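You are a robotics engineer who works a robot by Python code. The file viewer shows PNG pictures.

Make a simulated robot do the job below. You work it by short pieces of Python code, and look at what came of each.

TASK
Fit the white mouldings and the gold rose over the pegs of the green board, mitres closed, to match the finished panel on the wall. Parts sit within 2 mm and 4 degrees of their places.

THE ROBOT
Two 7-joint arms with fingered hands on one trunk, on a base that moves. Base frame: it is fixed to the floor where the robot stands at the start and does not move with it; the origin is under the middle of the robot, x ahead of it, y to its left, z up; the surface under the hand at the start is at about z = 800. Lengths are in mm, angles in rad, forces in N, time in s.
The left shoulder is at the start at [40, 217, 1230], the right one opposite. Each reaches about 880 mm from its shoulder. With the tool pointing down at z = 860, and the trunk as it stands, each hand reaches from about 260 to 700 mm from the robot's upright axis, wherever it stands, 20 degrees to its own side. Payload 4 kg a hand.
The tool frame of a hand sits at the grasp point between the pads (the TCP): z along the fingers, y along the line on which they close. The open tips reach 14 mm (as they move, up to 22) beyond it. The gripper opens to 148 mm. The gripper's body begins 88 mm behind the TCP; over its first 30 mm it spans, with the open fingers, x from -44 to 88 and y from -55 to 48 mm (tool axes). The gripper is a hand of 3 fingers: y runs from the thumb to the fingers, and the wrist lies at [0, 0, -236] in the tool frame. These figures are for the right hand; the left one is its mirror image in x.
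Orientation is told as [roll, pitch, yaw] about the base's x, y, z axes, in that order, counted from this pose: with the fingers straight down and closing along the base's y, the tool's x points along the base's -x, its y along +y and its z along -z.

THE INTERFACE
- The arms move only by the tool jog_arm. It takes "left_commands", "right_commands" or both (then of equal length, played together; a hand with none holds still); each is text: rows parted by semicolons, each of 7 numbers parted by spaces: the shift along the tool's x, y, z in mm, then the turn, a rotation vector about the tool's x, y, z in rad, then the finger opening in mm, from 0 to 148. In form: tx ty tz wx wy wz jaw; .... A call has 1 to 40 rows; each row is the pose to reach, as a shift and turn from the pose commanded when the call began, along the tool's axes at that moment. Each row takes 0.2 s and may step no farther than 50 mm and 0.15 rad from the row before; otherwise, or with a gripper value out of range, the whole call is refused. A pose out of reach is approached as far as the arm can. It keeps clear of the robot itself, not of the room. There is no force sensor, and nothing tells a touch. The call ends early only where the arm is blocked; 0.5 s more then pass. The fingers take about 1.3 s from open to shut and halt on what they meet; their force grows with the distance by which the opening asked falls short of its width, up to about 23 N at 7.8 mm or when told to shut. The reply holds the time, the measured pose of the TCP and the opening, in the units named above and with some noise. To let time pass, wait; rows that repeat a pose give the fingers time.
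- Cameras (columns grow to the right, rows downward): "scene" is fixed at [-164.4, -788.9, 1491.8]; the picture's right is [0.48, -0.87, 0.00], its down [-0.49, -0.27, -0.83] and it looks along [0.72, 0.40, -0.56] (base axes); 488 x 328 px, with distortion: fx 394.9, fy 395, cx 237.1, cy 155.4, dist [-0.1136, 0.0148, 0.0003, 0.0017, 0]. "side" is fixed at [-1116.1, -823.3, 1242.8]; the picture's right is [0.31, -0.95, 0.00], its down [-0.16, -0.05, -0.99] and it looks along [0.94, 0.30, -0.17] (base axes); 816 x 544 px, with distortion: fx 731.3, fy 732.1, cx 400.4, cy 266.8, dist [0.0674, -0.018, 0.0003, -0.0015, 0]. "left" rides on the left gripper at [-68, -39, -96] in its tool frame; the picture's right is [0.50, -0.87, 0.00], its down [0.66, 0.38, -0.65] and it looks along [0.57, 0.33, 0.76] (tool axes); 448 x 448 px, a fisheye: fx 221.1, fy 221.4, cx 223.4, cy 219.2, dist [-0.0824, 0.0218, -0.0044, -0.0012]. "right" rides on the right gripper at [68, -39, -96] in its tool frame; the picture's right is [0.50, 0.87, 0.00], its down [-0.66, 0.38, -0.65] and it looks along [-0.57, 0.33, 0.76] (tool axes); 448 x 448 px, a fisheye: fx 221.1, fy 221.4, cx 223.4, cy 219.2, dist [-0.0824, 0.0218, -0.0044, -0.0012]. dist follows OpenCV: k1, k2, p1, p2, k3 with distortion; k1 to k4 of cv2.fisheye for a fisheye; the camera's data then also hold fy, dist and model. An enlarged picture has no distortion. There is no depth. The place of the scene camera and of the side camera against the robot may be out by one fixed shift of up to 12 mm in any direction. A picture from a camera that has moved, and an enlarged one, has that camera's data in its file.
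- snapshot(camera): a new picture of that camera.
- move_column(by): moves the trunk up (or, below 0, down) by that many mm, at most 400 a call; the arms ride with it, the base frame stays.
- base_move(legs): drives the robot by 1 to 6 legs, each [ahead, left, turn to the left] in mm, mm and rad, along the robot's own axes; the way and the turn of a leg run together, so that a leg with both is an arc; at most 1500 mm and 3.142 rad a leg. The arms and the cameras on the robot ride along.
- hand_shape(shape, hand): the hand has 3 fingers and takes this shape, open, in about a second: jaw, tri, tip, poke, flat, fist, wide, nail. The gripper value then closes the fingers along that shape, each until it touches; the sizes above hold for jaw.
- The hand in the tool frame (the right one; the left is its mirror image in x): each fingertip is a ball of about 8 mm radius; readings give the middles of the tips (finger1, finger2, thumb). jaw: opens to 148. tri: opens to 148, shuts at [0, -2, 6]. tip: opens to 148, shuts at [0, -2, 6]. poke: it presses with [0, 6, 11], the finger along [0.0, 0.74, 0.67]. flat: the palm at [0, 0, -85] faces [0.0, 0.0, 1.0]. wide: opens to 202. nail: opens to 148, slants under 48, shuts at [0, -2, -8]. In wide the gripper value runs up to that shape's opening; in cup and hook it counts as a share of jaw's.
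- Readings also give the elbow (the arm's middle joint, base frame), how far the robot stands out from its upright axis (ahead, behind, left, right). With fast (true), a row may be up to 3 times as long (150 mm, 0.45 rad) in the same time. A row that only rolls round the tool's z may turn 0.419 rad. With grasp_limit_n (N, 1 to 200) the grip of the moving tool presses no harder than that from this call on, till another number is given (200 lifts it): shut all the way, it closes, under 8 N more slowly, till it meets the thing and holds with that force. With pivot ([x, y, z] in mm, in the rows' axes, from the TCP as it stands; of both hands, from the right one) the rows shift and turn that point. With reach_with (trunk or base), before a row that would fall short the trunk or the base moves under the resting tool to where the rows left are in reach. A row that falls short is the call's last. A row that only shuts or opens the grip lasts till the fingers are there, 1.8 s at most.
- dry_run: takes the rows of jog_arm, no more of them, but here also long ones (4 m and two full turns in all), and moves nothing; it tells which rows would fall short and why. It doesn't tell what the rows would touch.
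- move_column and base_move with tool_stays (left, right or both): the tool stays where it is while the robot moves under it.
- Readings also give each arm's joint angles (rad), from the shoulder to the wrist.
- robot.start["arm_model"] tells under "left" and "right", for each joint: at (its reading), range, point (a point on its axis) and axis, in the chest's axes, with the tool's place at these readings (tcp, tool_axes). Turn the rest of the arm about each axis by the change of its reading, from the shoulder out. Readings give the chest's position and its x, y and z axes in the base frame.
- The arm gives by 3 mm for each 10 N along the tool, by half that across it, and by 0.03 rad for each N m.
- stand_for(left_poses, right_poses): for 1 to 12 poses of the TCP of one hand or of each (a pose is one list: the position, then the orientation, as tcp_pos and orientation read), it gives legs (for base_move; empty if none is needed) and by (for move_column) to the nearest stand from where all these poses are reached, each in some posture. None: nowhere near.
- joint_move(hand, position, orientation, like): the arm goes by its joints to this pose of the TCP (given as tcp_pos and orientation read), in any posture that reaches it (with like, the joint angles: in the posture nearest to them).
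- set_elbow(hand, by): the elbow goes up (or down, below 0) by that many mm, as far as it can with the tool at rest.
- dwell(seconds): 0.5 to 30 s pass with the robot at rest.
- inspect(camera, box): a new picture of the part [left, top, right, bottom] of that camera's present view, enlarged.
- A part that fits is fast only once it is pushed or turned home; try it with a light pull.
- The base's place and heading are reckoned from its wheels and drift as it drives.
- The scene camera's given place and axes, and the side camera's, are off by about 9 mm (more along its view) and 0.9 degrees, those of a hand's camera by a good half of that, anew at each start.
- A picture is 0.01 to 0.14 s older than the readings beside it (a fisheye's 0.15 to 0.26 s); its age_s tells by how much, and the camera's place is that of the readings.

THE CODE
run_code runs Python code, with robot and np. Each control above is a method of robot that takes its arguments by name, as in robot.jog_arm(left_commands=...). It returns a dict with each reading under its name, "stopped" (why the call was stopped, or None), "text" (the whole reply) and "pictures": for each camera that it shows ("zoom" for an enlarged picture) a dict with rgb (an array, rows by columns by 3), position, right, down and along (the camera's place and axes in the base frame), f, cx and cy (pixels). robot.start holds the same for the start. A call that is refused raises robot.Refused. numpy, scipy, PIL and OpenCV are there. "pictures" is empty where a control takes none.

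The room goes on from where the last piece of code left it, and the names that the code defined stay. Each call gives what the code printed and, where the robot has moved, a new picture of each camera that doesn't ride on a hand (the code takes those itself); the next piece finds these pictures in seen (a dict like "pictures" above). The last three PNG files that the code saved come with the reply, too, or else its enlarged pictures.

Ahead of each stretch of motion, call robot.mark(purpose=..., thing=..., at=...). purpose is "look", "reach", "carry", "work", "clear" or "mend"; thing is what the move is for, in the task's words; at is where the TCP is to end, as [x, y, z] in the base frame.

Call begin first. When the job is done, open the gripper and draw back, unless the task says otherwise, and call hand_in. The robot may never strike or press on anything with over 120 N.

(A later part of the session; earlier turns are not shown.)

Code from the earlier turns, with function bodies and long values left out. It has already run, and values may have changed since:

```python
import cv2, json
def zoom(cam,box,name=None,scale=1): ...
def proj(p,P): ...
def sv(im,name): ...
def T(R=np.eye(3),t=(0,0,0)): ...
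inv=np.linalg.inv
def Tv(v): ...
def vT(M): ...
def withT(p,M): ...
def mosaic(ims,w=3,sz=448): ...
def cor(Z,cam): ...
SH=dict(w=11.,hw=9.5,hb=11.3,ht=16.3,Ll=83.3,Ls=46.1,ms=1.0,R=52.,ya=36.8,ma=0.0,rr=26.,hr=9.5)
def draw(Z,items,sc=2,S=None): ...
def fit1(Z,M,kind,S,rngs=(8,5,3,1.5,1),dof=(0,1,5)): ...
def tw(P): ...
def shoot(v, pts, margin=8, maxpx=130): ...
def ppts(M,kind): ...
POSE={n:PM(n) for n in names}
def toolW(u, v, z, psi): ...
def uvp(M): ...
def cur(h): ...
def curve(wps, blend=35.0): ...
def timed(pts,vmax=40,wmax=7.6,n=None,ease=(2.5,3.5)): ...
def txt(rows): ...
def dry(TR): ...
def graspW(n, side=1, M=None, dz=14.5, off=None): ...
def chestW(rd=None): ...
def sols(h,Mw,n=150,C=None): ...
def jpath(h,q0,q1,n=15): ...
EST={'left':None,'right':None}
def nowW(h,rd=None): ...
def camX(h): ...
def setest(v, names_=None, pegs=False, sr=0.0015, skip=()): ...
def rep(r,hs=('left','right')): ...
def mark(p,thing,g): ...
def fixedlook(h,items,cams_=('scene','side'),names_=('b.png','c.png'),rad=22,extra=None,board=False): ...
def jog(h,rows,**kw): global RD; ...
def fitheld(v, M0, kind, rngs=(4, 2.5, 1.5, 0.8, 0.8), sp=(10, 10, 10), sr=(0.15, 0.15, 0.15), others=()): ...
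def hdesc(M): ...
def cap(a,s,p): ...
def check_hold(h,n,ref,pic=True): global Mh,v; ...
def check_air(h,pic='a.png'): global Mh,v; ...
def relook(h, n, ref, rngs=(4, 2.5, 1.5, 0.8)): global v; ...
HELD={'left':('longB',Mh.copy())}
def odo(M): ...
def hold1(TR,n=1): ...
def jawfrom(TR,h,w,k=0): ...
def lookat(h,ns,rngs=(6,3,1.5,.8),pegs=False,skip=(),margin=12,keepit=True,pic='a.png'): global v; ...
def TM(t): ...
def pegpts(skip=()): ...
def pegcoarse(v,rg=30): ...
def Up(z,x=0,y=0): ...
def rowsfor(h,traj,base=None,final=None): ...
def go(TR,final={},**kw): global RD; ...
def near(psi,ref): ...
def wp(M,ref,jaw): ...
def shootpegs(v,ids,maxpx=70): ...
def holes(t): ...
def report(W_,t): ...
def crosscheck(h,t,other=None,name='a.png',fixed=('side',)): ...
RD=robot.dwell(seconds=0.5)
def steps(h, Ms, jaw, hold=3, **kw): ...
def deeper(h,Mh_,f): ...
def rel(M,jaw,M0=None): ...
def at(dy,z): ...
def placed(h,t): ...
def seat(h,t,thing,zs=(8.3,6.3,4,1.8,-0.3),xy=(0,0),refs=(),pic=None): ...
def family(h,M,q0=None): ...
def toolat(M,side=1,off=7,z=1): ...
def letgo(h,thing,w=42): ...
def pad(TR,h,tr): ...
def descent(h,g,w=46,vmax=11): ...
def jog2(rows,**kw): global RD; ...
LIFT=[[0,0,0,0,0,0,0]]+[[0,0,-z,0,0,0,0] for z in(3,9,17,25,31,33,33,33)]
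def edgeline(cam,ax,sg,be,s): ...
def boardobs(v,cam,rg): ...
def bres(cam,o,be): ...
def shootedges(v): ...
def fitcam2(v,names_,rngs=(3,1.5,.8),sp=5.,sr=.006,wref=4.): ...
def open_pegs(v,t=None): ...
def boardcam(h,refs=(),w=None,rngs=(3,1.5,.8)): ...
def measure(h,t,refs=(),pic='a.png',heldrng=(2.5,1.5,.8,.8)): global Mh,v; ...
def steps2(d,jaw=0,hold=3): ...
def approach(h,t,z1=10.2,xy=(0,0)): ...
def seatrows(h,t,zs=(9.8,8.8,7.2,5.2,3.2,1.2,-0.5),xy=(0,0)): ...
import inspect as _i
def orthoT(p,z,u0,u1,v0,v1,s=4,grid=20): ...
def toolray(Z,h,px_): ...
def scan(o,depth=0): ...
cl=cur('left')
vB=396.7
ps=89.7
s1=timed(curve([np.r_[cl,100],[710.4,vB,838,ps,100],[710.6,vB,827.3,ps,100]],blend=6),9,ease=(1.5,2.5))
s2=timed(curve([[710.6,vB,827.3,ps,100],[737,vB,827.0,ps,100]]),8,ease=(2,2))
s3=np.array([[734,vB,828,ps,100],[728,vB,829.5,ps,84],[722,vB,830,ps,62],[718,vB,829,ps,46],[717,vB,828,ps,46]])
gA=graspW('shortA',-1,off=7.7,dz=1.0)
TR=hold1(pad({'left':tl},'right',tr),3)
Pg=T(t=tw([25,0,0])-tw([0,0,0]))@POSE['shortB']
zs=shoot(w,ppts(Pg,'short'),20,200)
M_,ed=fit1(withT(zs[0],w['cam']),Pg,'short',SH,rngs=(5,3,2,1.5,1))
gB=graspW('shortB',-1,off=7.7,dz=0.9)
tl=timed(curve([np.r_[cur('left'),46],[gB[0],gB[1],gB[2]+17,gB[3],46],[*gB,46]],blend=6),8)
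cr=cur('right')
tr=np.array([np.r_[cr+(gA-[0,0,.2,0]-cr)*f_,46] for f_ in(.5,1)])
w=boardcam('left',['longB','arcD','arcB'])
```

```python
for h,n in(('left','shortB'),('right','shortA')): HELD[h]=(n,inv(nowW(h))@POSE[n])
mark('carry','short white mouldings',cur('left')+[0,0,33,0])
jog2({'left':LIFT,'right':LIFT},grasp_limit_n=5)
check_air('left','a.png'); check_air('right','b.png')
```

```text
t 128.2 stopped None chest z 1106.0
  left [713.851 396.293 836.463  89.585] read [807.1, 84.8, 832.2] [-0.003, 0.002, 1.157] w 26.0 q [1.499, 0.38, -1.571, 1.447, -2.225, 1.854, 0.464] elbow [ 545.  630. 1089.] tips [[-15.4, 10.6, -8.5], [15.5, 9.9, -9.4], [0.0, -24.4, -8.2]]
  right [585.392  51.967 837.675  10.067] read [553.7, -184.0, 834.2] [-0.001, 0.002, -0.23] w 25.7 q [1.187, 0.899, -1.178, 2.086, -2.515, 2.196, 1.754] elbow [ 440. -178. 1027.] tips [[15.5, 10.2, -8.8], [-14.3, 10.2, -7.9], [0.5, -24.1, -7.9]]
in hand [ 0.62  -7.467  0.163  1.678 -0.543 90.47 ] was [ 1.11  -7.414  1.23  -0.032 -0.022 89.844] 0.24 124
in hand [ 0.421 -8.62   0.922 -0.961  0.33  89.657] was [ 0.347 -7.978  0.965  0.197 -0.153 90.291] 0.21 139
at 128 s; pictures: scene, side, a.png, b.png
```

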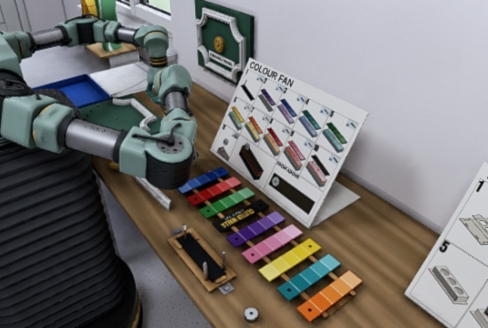

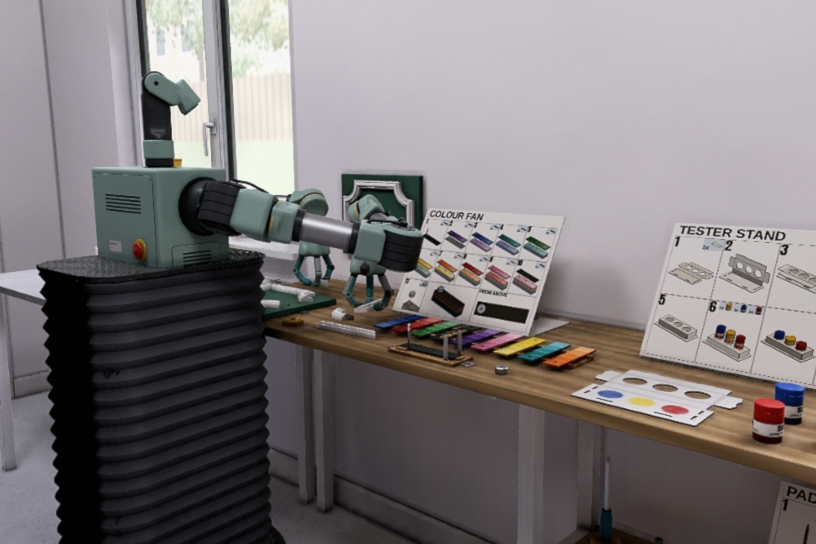

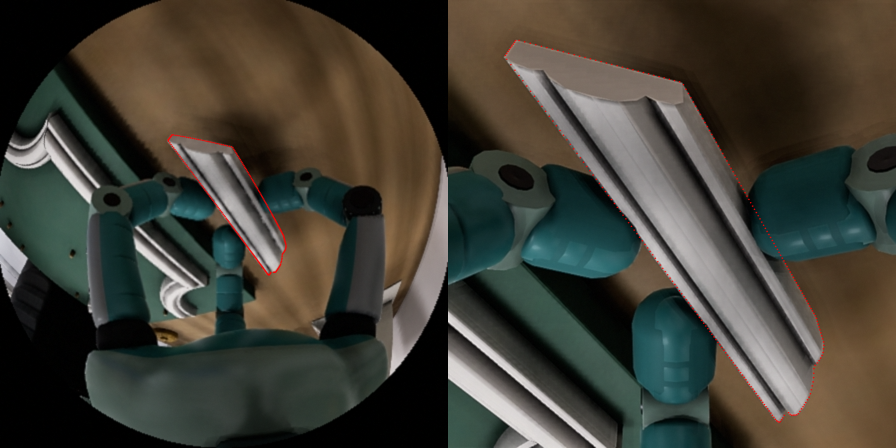

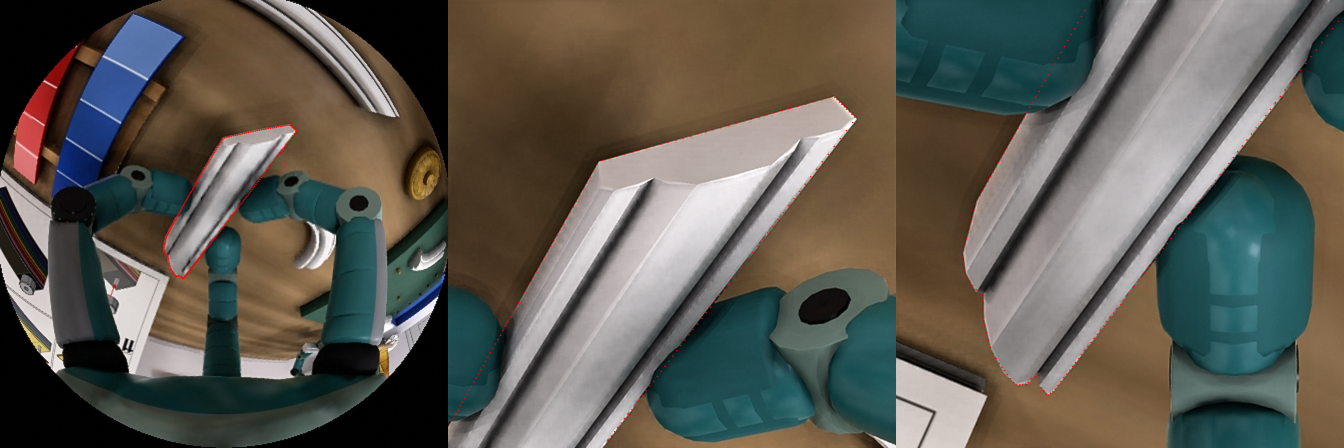

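```python
HL=TM('shortL')@Up(18.5,2.5,1.5)@inv(HELD['left'][1]); HR=TM('shortR')@Up(19,3,0)@inv(HELD['right'][1])
hl=wp(HL,0,0); hr=wp(HR,180,0); print(hl,hr); cl,cr=cur('left'),cur('right')
pl_=curve([np.r_[cl,0],[cl[0]-3,cl[1]+3,872,cl[3]-3,0],[hl[0]+4,hl[1]-4,872,hl[3]+2,0],hl],blend=22)
pr_=curve([np.r_[cr,0],[cr[0]-3,cr[1]+15,870,cr[3]+12,0],[hr[0],hr[1]-4,872,hr[3]-2,0],hr],blend=22)
tr=timed(pr_,26,wmax=8.2); tl=timed(pl_,26,n=len(tr)-4)
TR=hold1(pad({'right':tr},'left',tl),3); print(np.round(np.hstack([TR['left'][:,:4],TR['right'][:,:4]])))
r=dry(TR)
if 'every row is in reach' in r['text']:
    mark('carry','short white mouldings',hr)
    go(TR,final={'left':HL,'right':HR})
    measure('left','shortL',['arcB','longB','arcC'],pic='a.png'); measure('right','shortR',['arcD','arcC','longB'],pic='b.png')
```

```text
[np.float64(540.5028422120736), np.float64(569.330043729771), np.float64(840.087780490402), np.float64(-0.4697276714219487), 0] [np.float64(540.9390431478027), np.float64(277.3501579306363), np.float64(841.4411467689338), np.float64(180.34317583329496), 0]
[[714. 397. 840.  89. 585.  54. 842.  12.]
 [713. 398. 852.  88. 584.  60. 855.  16.]
 [707. 403. 868.  85. 582.  70. 865.  24.]
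 [697. 413. 872.  79. 580.  80. 869.  32.]
 [686. 424. 872.  74. 578.  90. 870.  40.]
 [675. 435. 872.  68. 576. 101. 870.  48.]
 [664. 446. 872.  63. 573. 111. 870.  56.]
 [653. 457. 872.  57. 571. 122. 871.  64.]
 [642. 468. 872.  51. 569. 132. 871.  72.]
 [631. 479. 872.  46. 567. 143. 871.  80.]
 [620. 490. 872.  40. 565. 153. 871.  88.]
 [609. 501. 872.  35. 563. 164. 871.  96.]
 [599. 511. 872.  29. 561. 174. 871. 103.]
 [588. 522. 872.  24. 559. 185. 871. 111.]
 [577. 533. 872.  18. 557. 195. 871. 119.]
 [566. 544. 872.  12. 554. 206. 871. 127.]
 [555. 555. 871.   7. 552. 216. 871. 135.]
 [545. 565. 864.   2. 550. 227. 872. 143.]
 [542. 568. 851.   0. 548. 237. 872. 151.]
 [541. 569. 843.  -0. 546. 248. 872. 159.]
 [541. 569. 840.  -0. 544. 259. 871. 167.]
 [541. 569. 840.  -0. 542. 269. 868. 175.]
 [541. 569. 840.  -0. 541. 275. 856. 179.]
 [541. 569. 840.  -0. 541. 277. 845. 180.]
 [541. 569. 840.  -0. 541. 277. 841. 180.]
 [541. 569. 840.  -0. 541. 277. 841. 180.]
 [541. 569. 840.  -0. 541. 277. 841. 180.]
 [541. 569. 840.  -0. 541. 277. 841. 180.]]
28 rows: every row is in reach
left fingertips at the last pose, as now bent (base frame): [[735.0, 316.0, 845.0], [707.0, 327.0, 845.0], [707.0, 290.0, 844.0]]
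right fingertips at the last pose, as now bent (base frame): [[612.0, 25.0, 846.0], [585.0, 37.0, 846.0], [612.0, 62.0, 845.0]]
t 134.6 stopped None chest z 1104.6
  right [541.526 277.469 840.145 179.836] read [602.4, 40.5, 837.3] [-0.001, 0.01, 2.733] w 25.5 q [1.559, 0.325, -1.656, 2.07, -2.206, 1.813, -0.38] elbow [ 558.    2. 1101.] tips [[15.8, 10.3, -9.2], [-14.3, 10.2, -7.9], [-0.3, -25.3, -8.4]]
  left [541.622 569.278 841.265  -0.428] read [717.3, 311.8, 836.3] [-0.011, -0.033, -0.414] w 26.9 q [1.679, 1.04, -1.826, 2.26, -2.162, 1.667, -0.869] elbow [ 405.  820. 1122.] tips [[-15.9, 9.8, -8.6], [15.5, 9.9, -9.4], [0.0, -24.4, -8.2]]
  miss right [ 0.587  0.118 -1.296 -0.507]
  miss left [ 1.119 -0.052  1.177  0.042]
  left tcp sd 0.45 pegs [(9, 0.14), (10, 0.23), (16, 0.02), (10, 0.3), (7, 0.33), (16, 0.21)] edges [(1, 1, 11, -0.12), (1, 1, 19, -0.02), (1, 1, 4, -0.03), (0, -1, 6, 0.07), (1, 1, 19, -0.1), (0, 1, 10, -0.76), (1, 1, 15, -0.01)] refs [('arcB', 20, 0.03), ('arcB', 32, 0.11), ('arcB', 130, 0.1), ('arcB', 113, 0.12)]
in hand [ 0.367 -7.731 -0.147  0.897  0.304 90.077] 0.26 113 | hand [540.375 572.797 839.93   -0.525] reading [541.14  574.068 839.514  -0.358]
 part vs place: shift [ 5.703  1.394 18.654] rot deg [-0.992  0.793 -0.467] holes [[5.85, 1.39, 18.34], [5.56, 1.4, 18.97]]
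  right tcp sd 0.69 pegs [(8, 0.22), (16, 0.21)] edges [(1, -1, 13, 0.02), (1, -1, 19, 0.08), (1, -1, 18, -0.02), (1, -1, 22, -0.02), (1, -1, 4, -0.02), (0, 1, 9, -0.41), (1, -1, 21, 0.22), (1, -1, 10, 0.16)] refs [('arcD', 41, 0.19), ('arcC', 6, 0.05), ('arcC', 12, 0.12), ('arcD', 28, 0.18), ('arcD', 106, 0.16), ('arcC', 70, 0.1), ('arcC', 48, 0.18)]
in hand [ 0.395 -8.911  0.981 -1.002  0.85  89.621] 0.26 130 | hand [542.942 276.32  841.467 179.907] reading [543.243 279.447 840.514 179.952]
 part vs place: shift [ 3.733  2.036 19.049] rot deg [-0.423  1.078 -0.457] holes [[3.88, 2.03, 18.91], [3.59, 2.04, 19.18]]
at 135 s; pictures: scene, side, a.png, b.png
```

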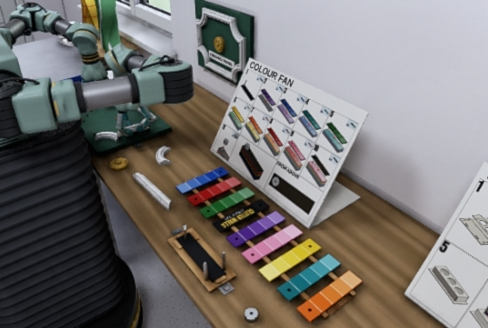

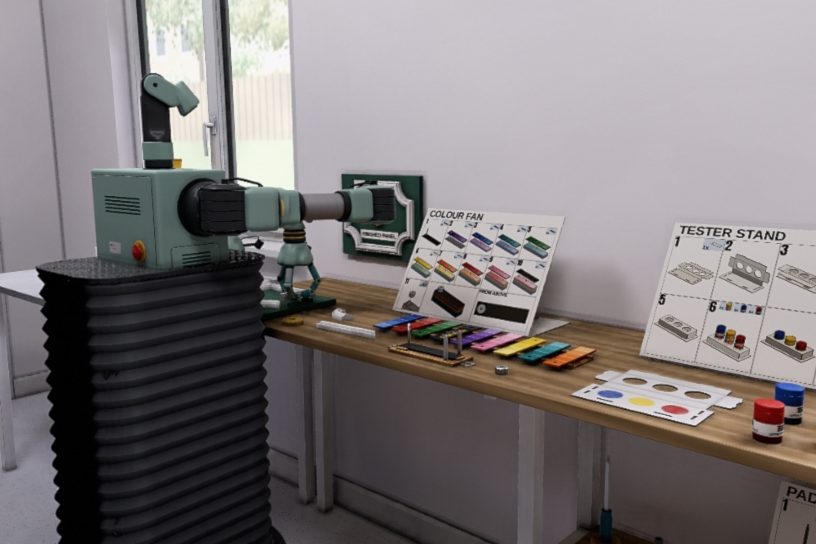

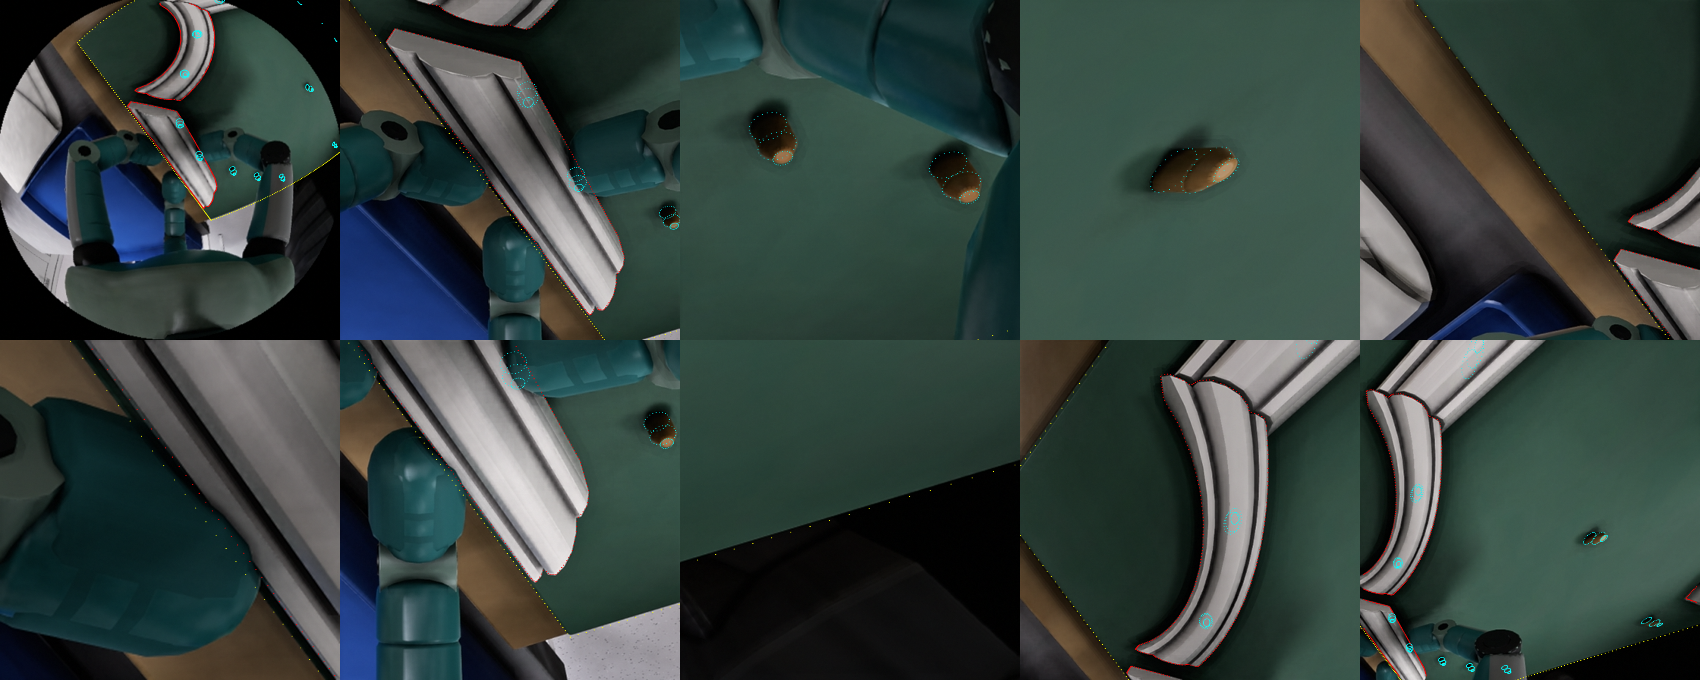

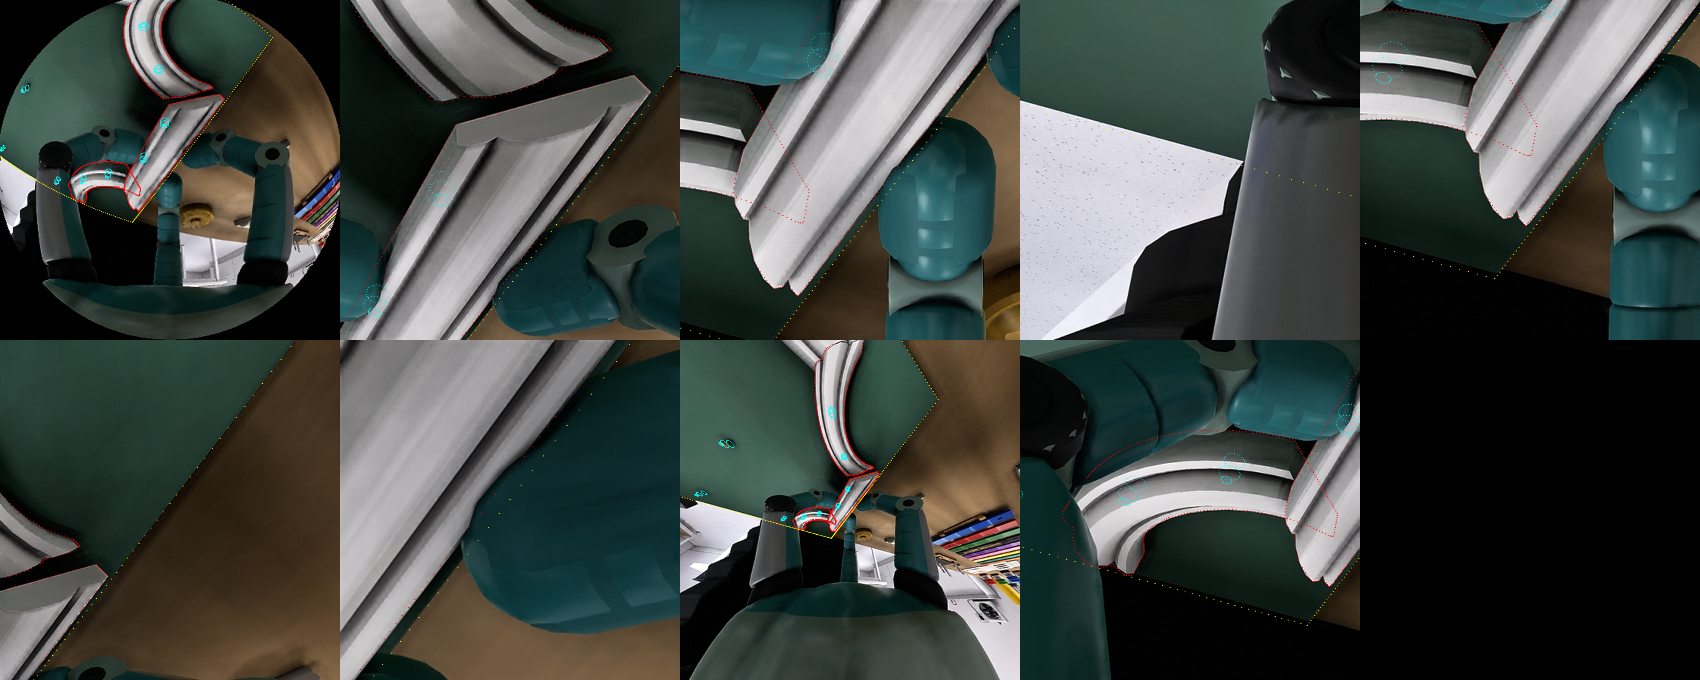

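```python
def via(h,t,pts):
    Mh=HELD[h][1]; d=vT(inv(TM(t))@nowW(h)@Mh); n=len(pts)
    return [TM(t)@Tv(np.r_[p,d[3:]*max(0,1-(k+1)/2)])@inv(Mh) for k,p in enumerate(pts)]
mark('carry','short white mouldings',uvp(TM('shortR')@Up(10.3)@inv(HELD['right'][1])))
steps2({'left':via('left','shortL',[(4.8,1.1,17.2),(3.2,.8,14),(1.5,.4,11.3),(0.4,0.1,10.3)]),'right':via('right','shortR',[(3.5,.6,17.6),(3,0,14.2),(2,0,11.2),(0.5,0,10.3)])})
measure('left','shortL',['arcB','longB'],pic='a.png'); measure('right','shortR',['arcD','arcC'],pic='b.png')
```

```text
t 136.1 stopped None chest z 1104.6
  left [542.464 567.186 831.216  -0.122] read [717.0, 305.8, 827.6] [0.002, -0.019, -0.407] w 26.9 q [1.658, 1.005, -1.833, 2.246, -2.18, 1.669, -0.838] elbow [ 414.  814. 1120.] tips [[-15.9, 9.8, -8.6], [15.5, 9.9, -9.4], [0.0, -24.4, -8.2]]
  right [540.941 278.966 832.975 180.364] read [601.6, 43.7, 828.8] [0.021, 0.019, 2.741] w 25.5 q [1.552, 0.3, -1.681, 2.066, -2.229, 1.815, -0.367] elbow [ 560.   10. 1097.] tips [[15.8, 10.3, -9.2], [-14.3, 10.2, -7.9], [-0.3, -25.3, -8.4]]
  left tcp sd 0.44 pegs [(10, 0.45), (9, 0.18), (10, 0.35), (16, 0.02), (10, 0.3), (7, 0.29), (16, 0.13), (7, 0.18), (16, 0.15)] edges [(1, 1, 15, -0.11), (1, 1, 21, -0.11), (0, -1, 8, 0.0), (1, 1, 18, -0.17), (0, -1, 12, 0.88), (1, 1, 22, -0.07)] refs [('arcB', 21, 0.11), ('arcB', 16, 0.16), ('arcB', 110, 0.14), ('arcB', 93, 0.19)]
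in hand [ 0.385 -7.746 -0.103  1.042  0.645 90.136] 0.33 107 | hand [542.029 566.037 831.254  -0.047] reading [543.243 568.441 830.814   0.043]
 part vs place: shift [-1.077 -0.312  9.809] rot deg [-0.098  0.166  0.086] holes [[-1.1, -0.31, 9.78], [-1.05, -0.31, 9.84]]
  right tcp sd 0.70 pegs [(16, 0.09)] edges [(1, -1, 7, -0.02), (1, -1, 14, 0.07), (1, -1, 19, 0.15), (1, -1, 20, -0.02), (1, -1, 3, 0.03), (0, 1, 7, -0.35), (1, -1, 34, 0.23), (1, -1, 9, 0.13)] refs [('arcD', 42, 0.18), ('arcC', 7, 0.11), ('arcC', 14, 0.11), ('arcD', 30, 0.2), ('arcD', 95, 0.21), ('arcC', 77, 0.09), ('arcC', 56, 0.25)]
in hand [ 0.382 -8.868  0.859 -0.802  0.44  89.679] 0.28 119 | hand [540.537 278.762 832.263 180.443] reading [541.24  282.068 832.014 180.41 ]
 part vs place: shift [ 1.348 -0.457  9.803] rot deg [ 0.196 -0.409  0.116] holes [[1.31, -0.46, 9.87], [1.38, -0.46, 9.74]]
at 136 s; pictures: scene, side, a.png, b.png
```

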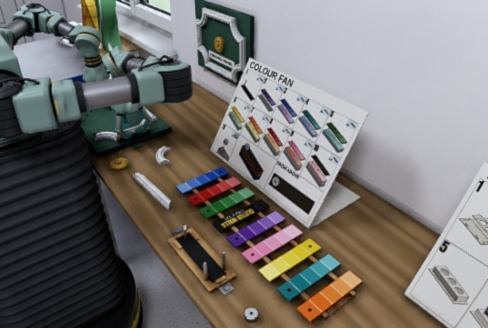

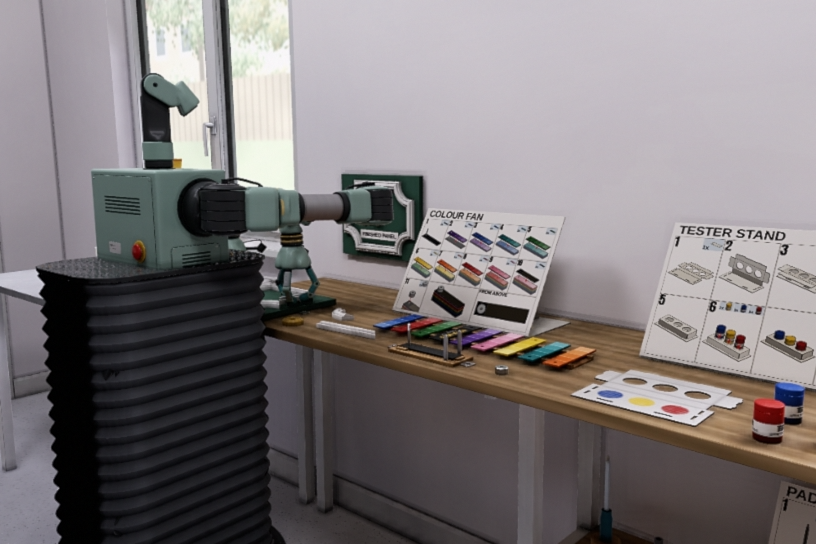

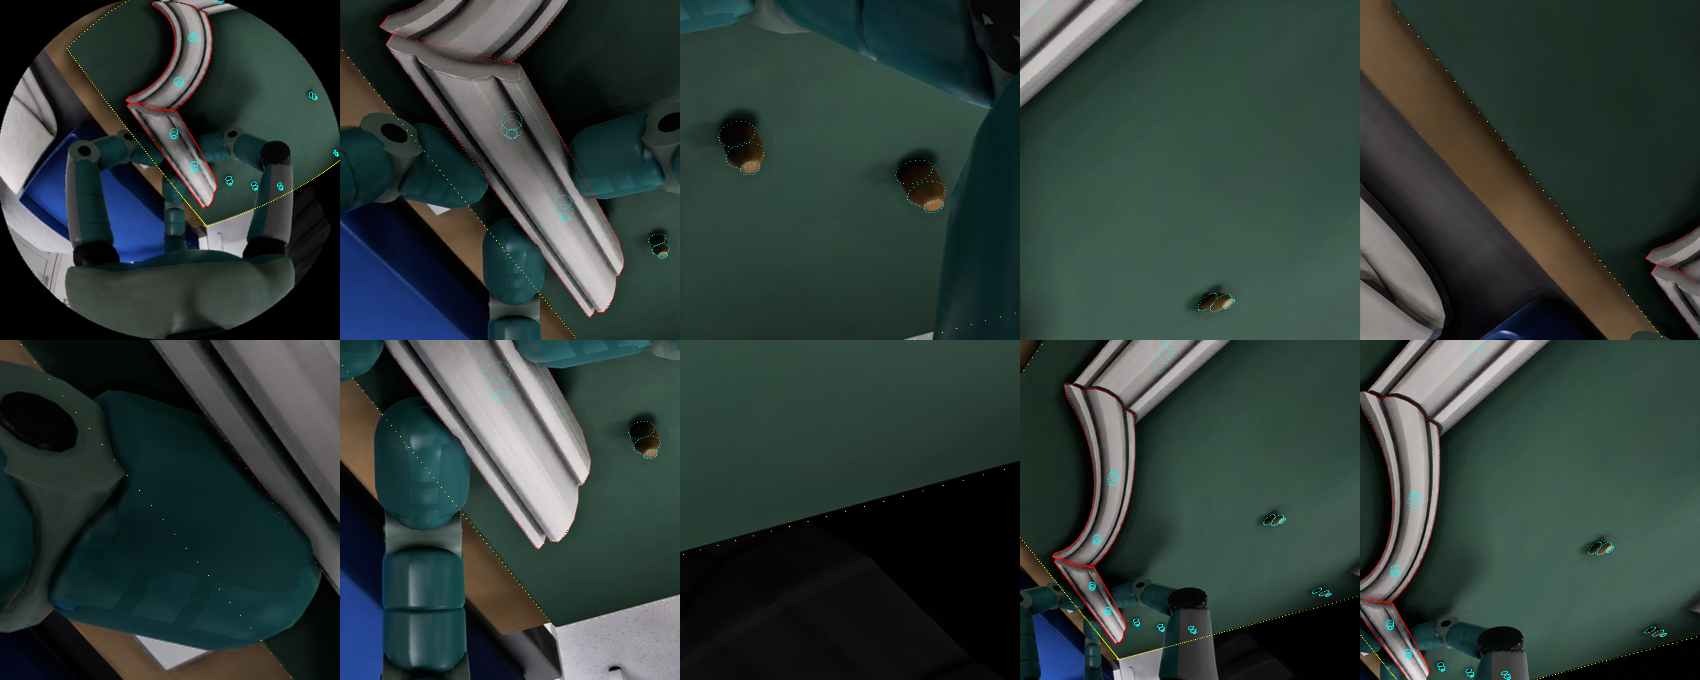

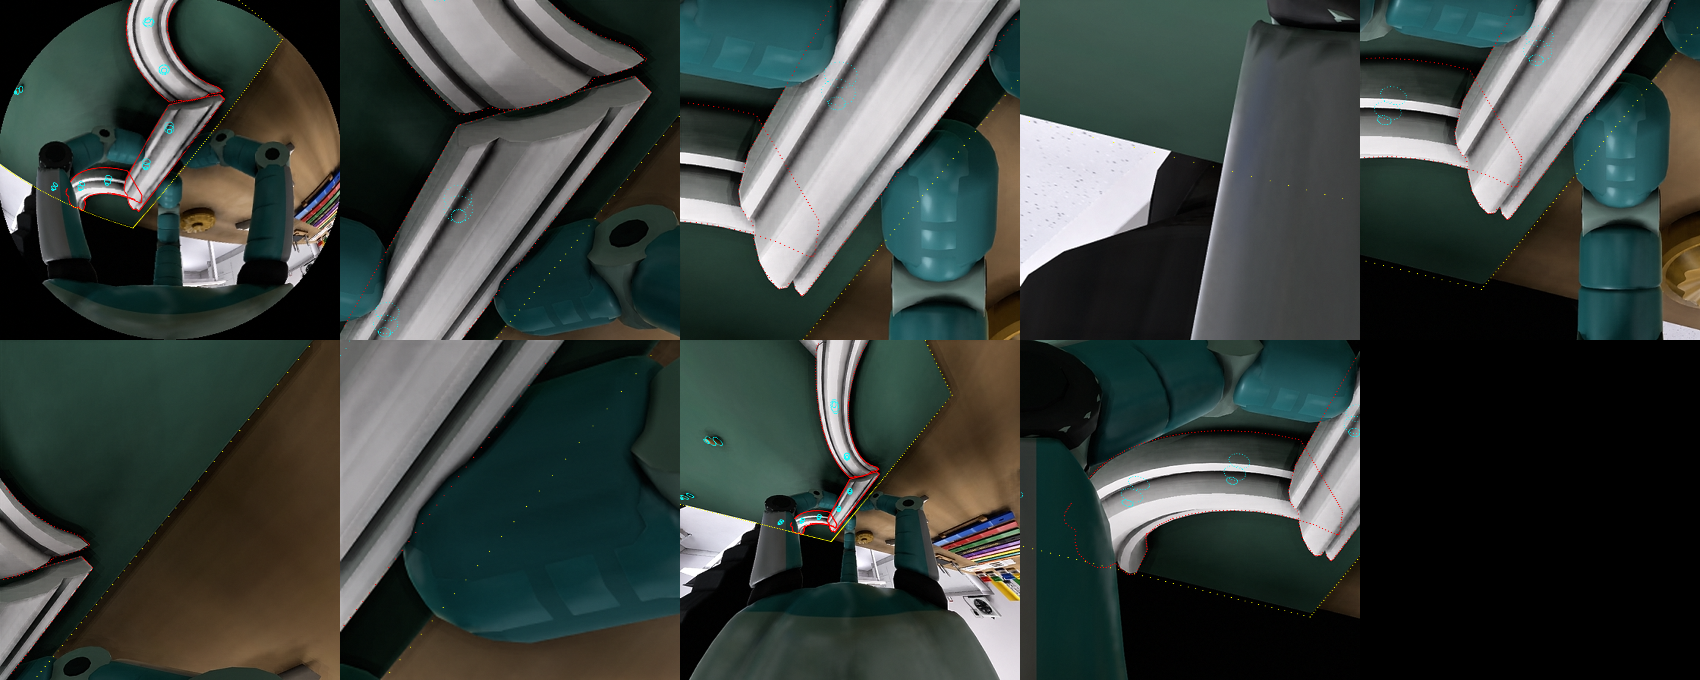

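```python
mark('work','short white mouldings',uvp(TM('shortR')@inv(HELD['right'][1])))
zs_=(9.4,8.4,7.0,5.0,3.0,1.0,-0.8)
steps2({'left':seatrows('left','shortL',zs_,(0.2,0)),'right':seatrows('right','shortR',zs_,(0,0))})
measure('left','shortL',['arcB','longB'],pic='a.png'); measure('right','shortR',['arcD','arcC'],pic='b.png')
fixedlook('right',[(POSE['arcD'],'arc'),(POSE['arcC'],'arc'),(EST['right']@HELD['right'][1],'short')],cams_=('scene',),names_=('c.png',),rad=60)
```

```text
t 138.2 stopped None chest z 1104.6
  left [541.118 566.466 821.456  -0.047] read [716.3, 306.5, 817.8] [0.002, -0.019, -0.407] w 27.1 q [1.635, 1.005, -1.84, 2.244, -2.199, 1.651, -0.827] elbow [ 413.  816. 1117.] tips [[-15.9, 9.8, -8.6], [15.2, 9.2, -9.6], [0.0, -24.4, -8.2]]
  right [542.098 281.472 821.677 180.501] read [604.1, 45.5, 818.2] [0.02, 0.019, 2.742] w 25.5 q [1.534, 0.298, -1.695, 2.058, -2.246, 1.801, -0.363] elbow [ 561.    8. 1092.] tips [[15.8, 10.3, -9.2], [-14.3, 10.2, -7.9], [-0.2, -24.5, -8.3]]
  left tcp sd 0.59 pegs [(10, 0.12), (10, 0.13), (10, 0.1), (7, 0.62), (16, 0.32)] edges [(1, 1, 11, -0.04), (1, 1, 17, -0.02), (1, 1, 3, -0.06), (1, 1, 19, -0.08), (0, 1, 11, -0.17), (1, 1, 34, -0.0)] refs [('arcB', 37, 0.05), ('arcB', 24, 0.07), ('arcB', 90, 0.11), ('arcB', 12, 0.49)]
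in hand [ 1.679 -7.421  0.869  1.364  1.126 90.106] 0.23 99 | hand [541.077 566.479 821.376  -0.087] reading [542.323 568.806 821.014   0.043]
 part vs place: shift [-0.303  1.919 -1.037] rot deg [ 0.143  0.876 -0.002] holes [[-0.3, 1.92, -0.99], [-0.3, 1.92, -1.08]]
  right tcp sd 0.60 pegs [(16, 0.06)] edges [(1, -1, 7, 0.04), (1, -1, 18, 0.23), (1, -1, 16, 0.04), (1, -1, 3, 0.03), (0, 1, 5, -0.55), (1, -1, 33, 0.29), (1, -1, 8, 0.23)] refs [('arcD', 46, 0.17), ('arcC', 25, 0.12), ('arcC', 34, 0.07), ('arcD', 24, 0.18), ('arcD', 87, 0.18), ('arcC', 87, 0.06), ('arcC', 63, 0.13)]
in hand [-1.463 -8.589  1.337 -1.122  0.998 89.559] 0.36 102 | hand [541.174 279.794 821.655 180.475] reading [542.821 284.711 821.414 180.468]
 part vs place: shift [ 0.618 -1.659 -1.313] rot deg [-0.111  0.145  0.037] holes [[0.61, -1.66, -1.35], [0.63, -1.66, -1.28]]
at 138 s; pictures: scene, side, a.png, b.png, c.png
```

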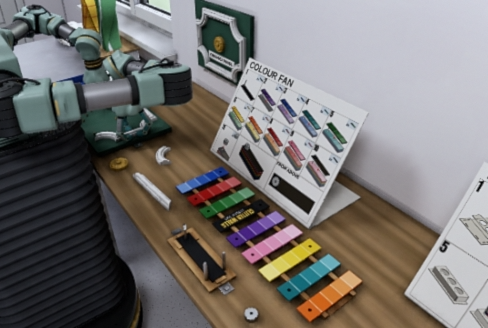

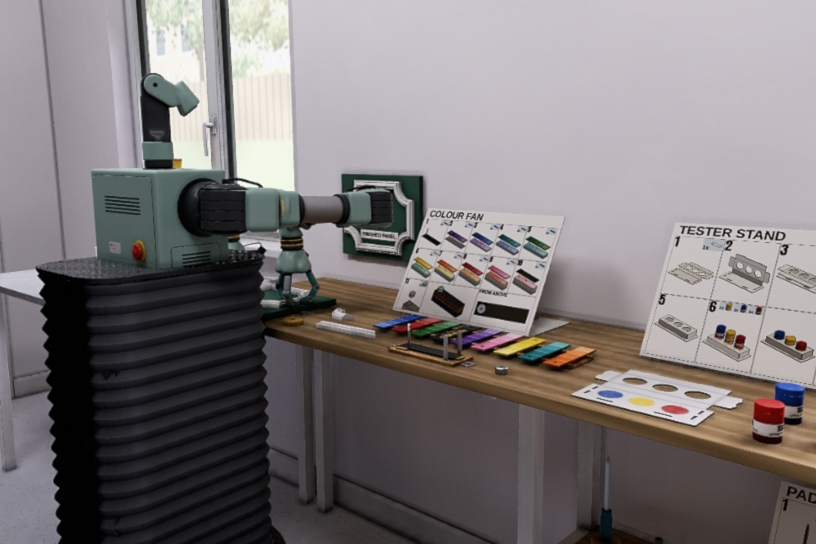

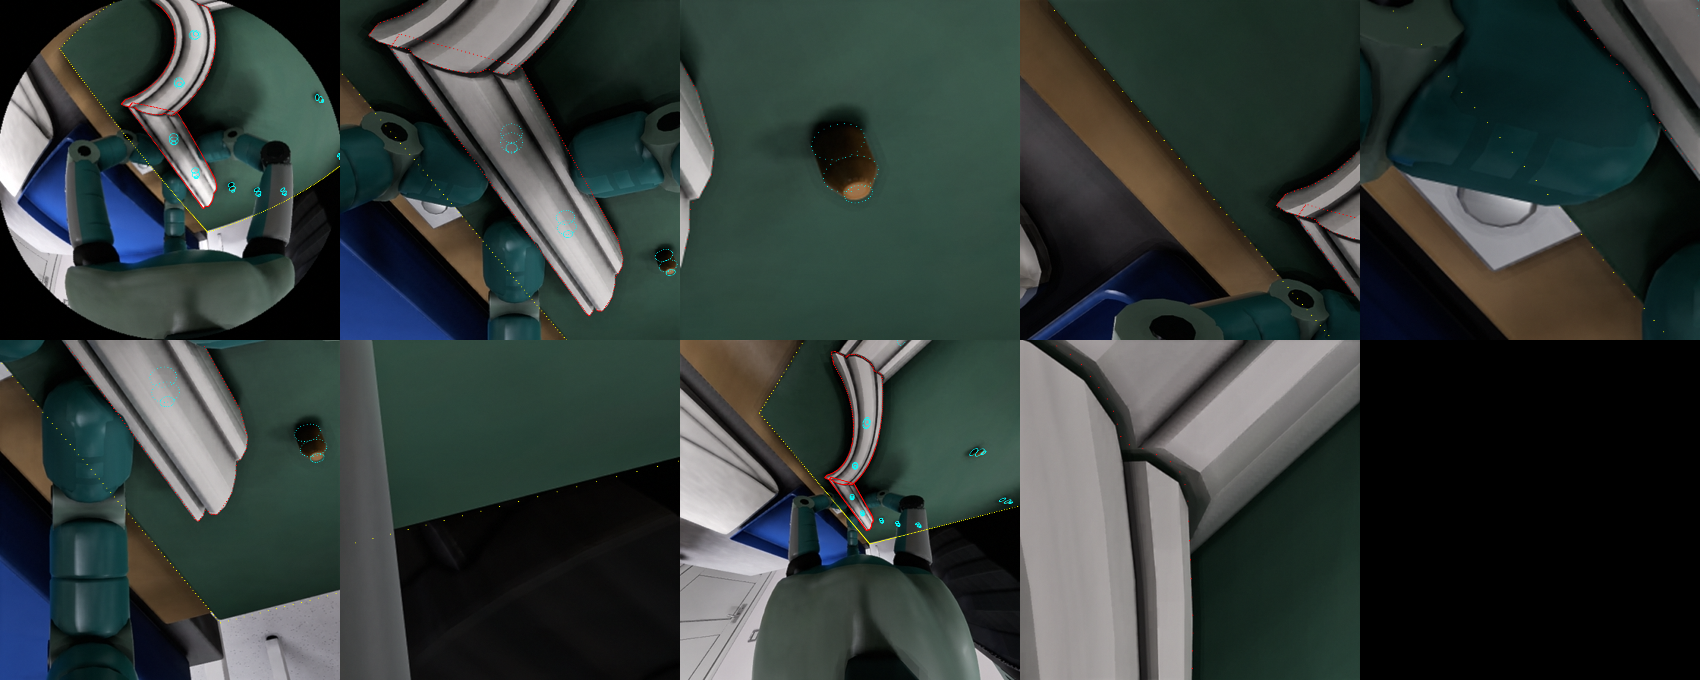

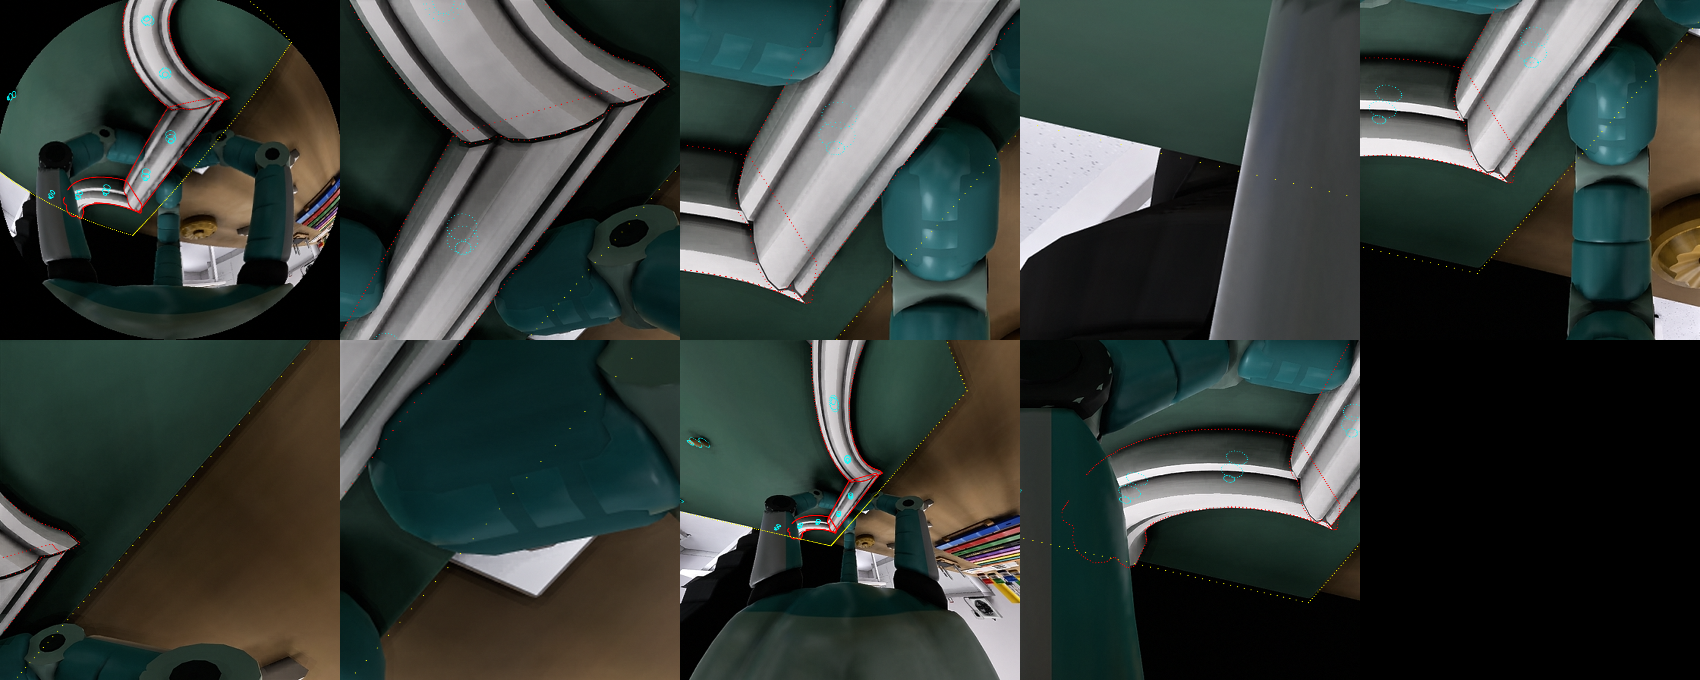

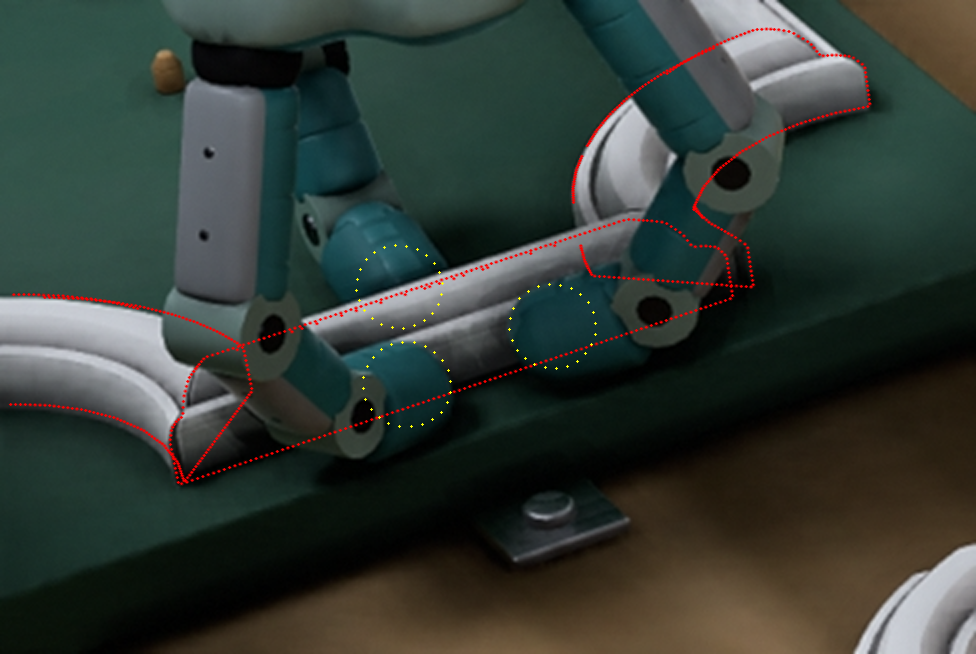

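```python
S=robot.snapshot(camera='scene')['pictures']['scene']; Zs1=cor(zoom('scene',[0,0,200,134]),'scene'); Zs2=cor(zoom('side',[0,130,400,397]),'side')
Lp=robot.snapshot(camera='left')['pictures']['left']; Lp=withT(Lp,EST['left']@camX('left'))
def mk(Z,pts,sc):
    im=cv2.resize(Z['rgb'],None,fx=sc,fy=sc,interpolation=cv2.INTER_CUBIC)
    for p_ in pts:
        q=proj(Z,tw(np.array(p_,float)))*sc
        if abs(q).max()<4000: cv2.circle(im,tuple(q.astype(int)),4,(255,0,0),-1); cv2.putText(im,str(p_),tuple(q.astype(int)+5),0,.45,(255,255,0),1)
    return im
pts=[(600,740,900),(600,740,803),(450,900,1100),(400,640,803),(800,640,803)]
sv(mk(Zs1,pts,2),'a.png'); sv(mk(Zs2,pts,1.3),'b.png'); sv(mk(Lp,pts,2),'c.png')
C=chestW(RD) if 'rd' in str(_i.signature(chestW)) else chestW(); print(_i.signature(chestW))
for P_ in((580,720,900,45),(600,740,900,45),(560,740,900,45)): print(P_,family('left',toolW(*P_)))
print(family('right',toolat(TM('arcNL'),1,6.5,1)), uvp(toolat(TM('arcNL'),1,6.5,1)))
```

```text
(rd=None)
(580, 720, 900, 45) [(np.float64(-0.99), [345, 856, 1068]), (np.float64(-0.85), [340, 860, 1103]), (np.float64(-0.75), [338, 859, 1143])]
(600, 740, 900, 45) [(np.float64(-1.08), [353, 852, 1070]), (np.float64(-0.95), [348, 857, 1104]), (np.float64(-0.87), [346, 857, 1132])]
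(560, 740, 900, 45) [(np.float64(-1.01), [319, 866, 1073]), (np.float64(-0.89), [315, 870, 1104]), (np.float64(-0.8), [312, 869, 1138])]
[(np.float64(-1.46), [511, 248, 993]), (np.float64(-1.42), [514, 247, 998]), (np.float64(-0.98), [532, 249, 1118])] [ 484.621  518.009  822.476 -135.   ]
at 138 s; pictures: a.png, b.png, c.png
```

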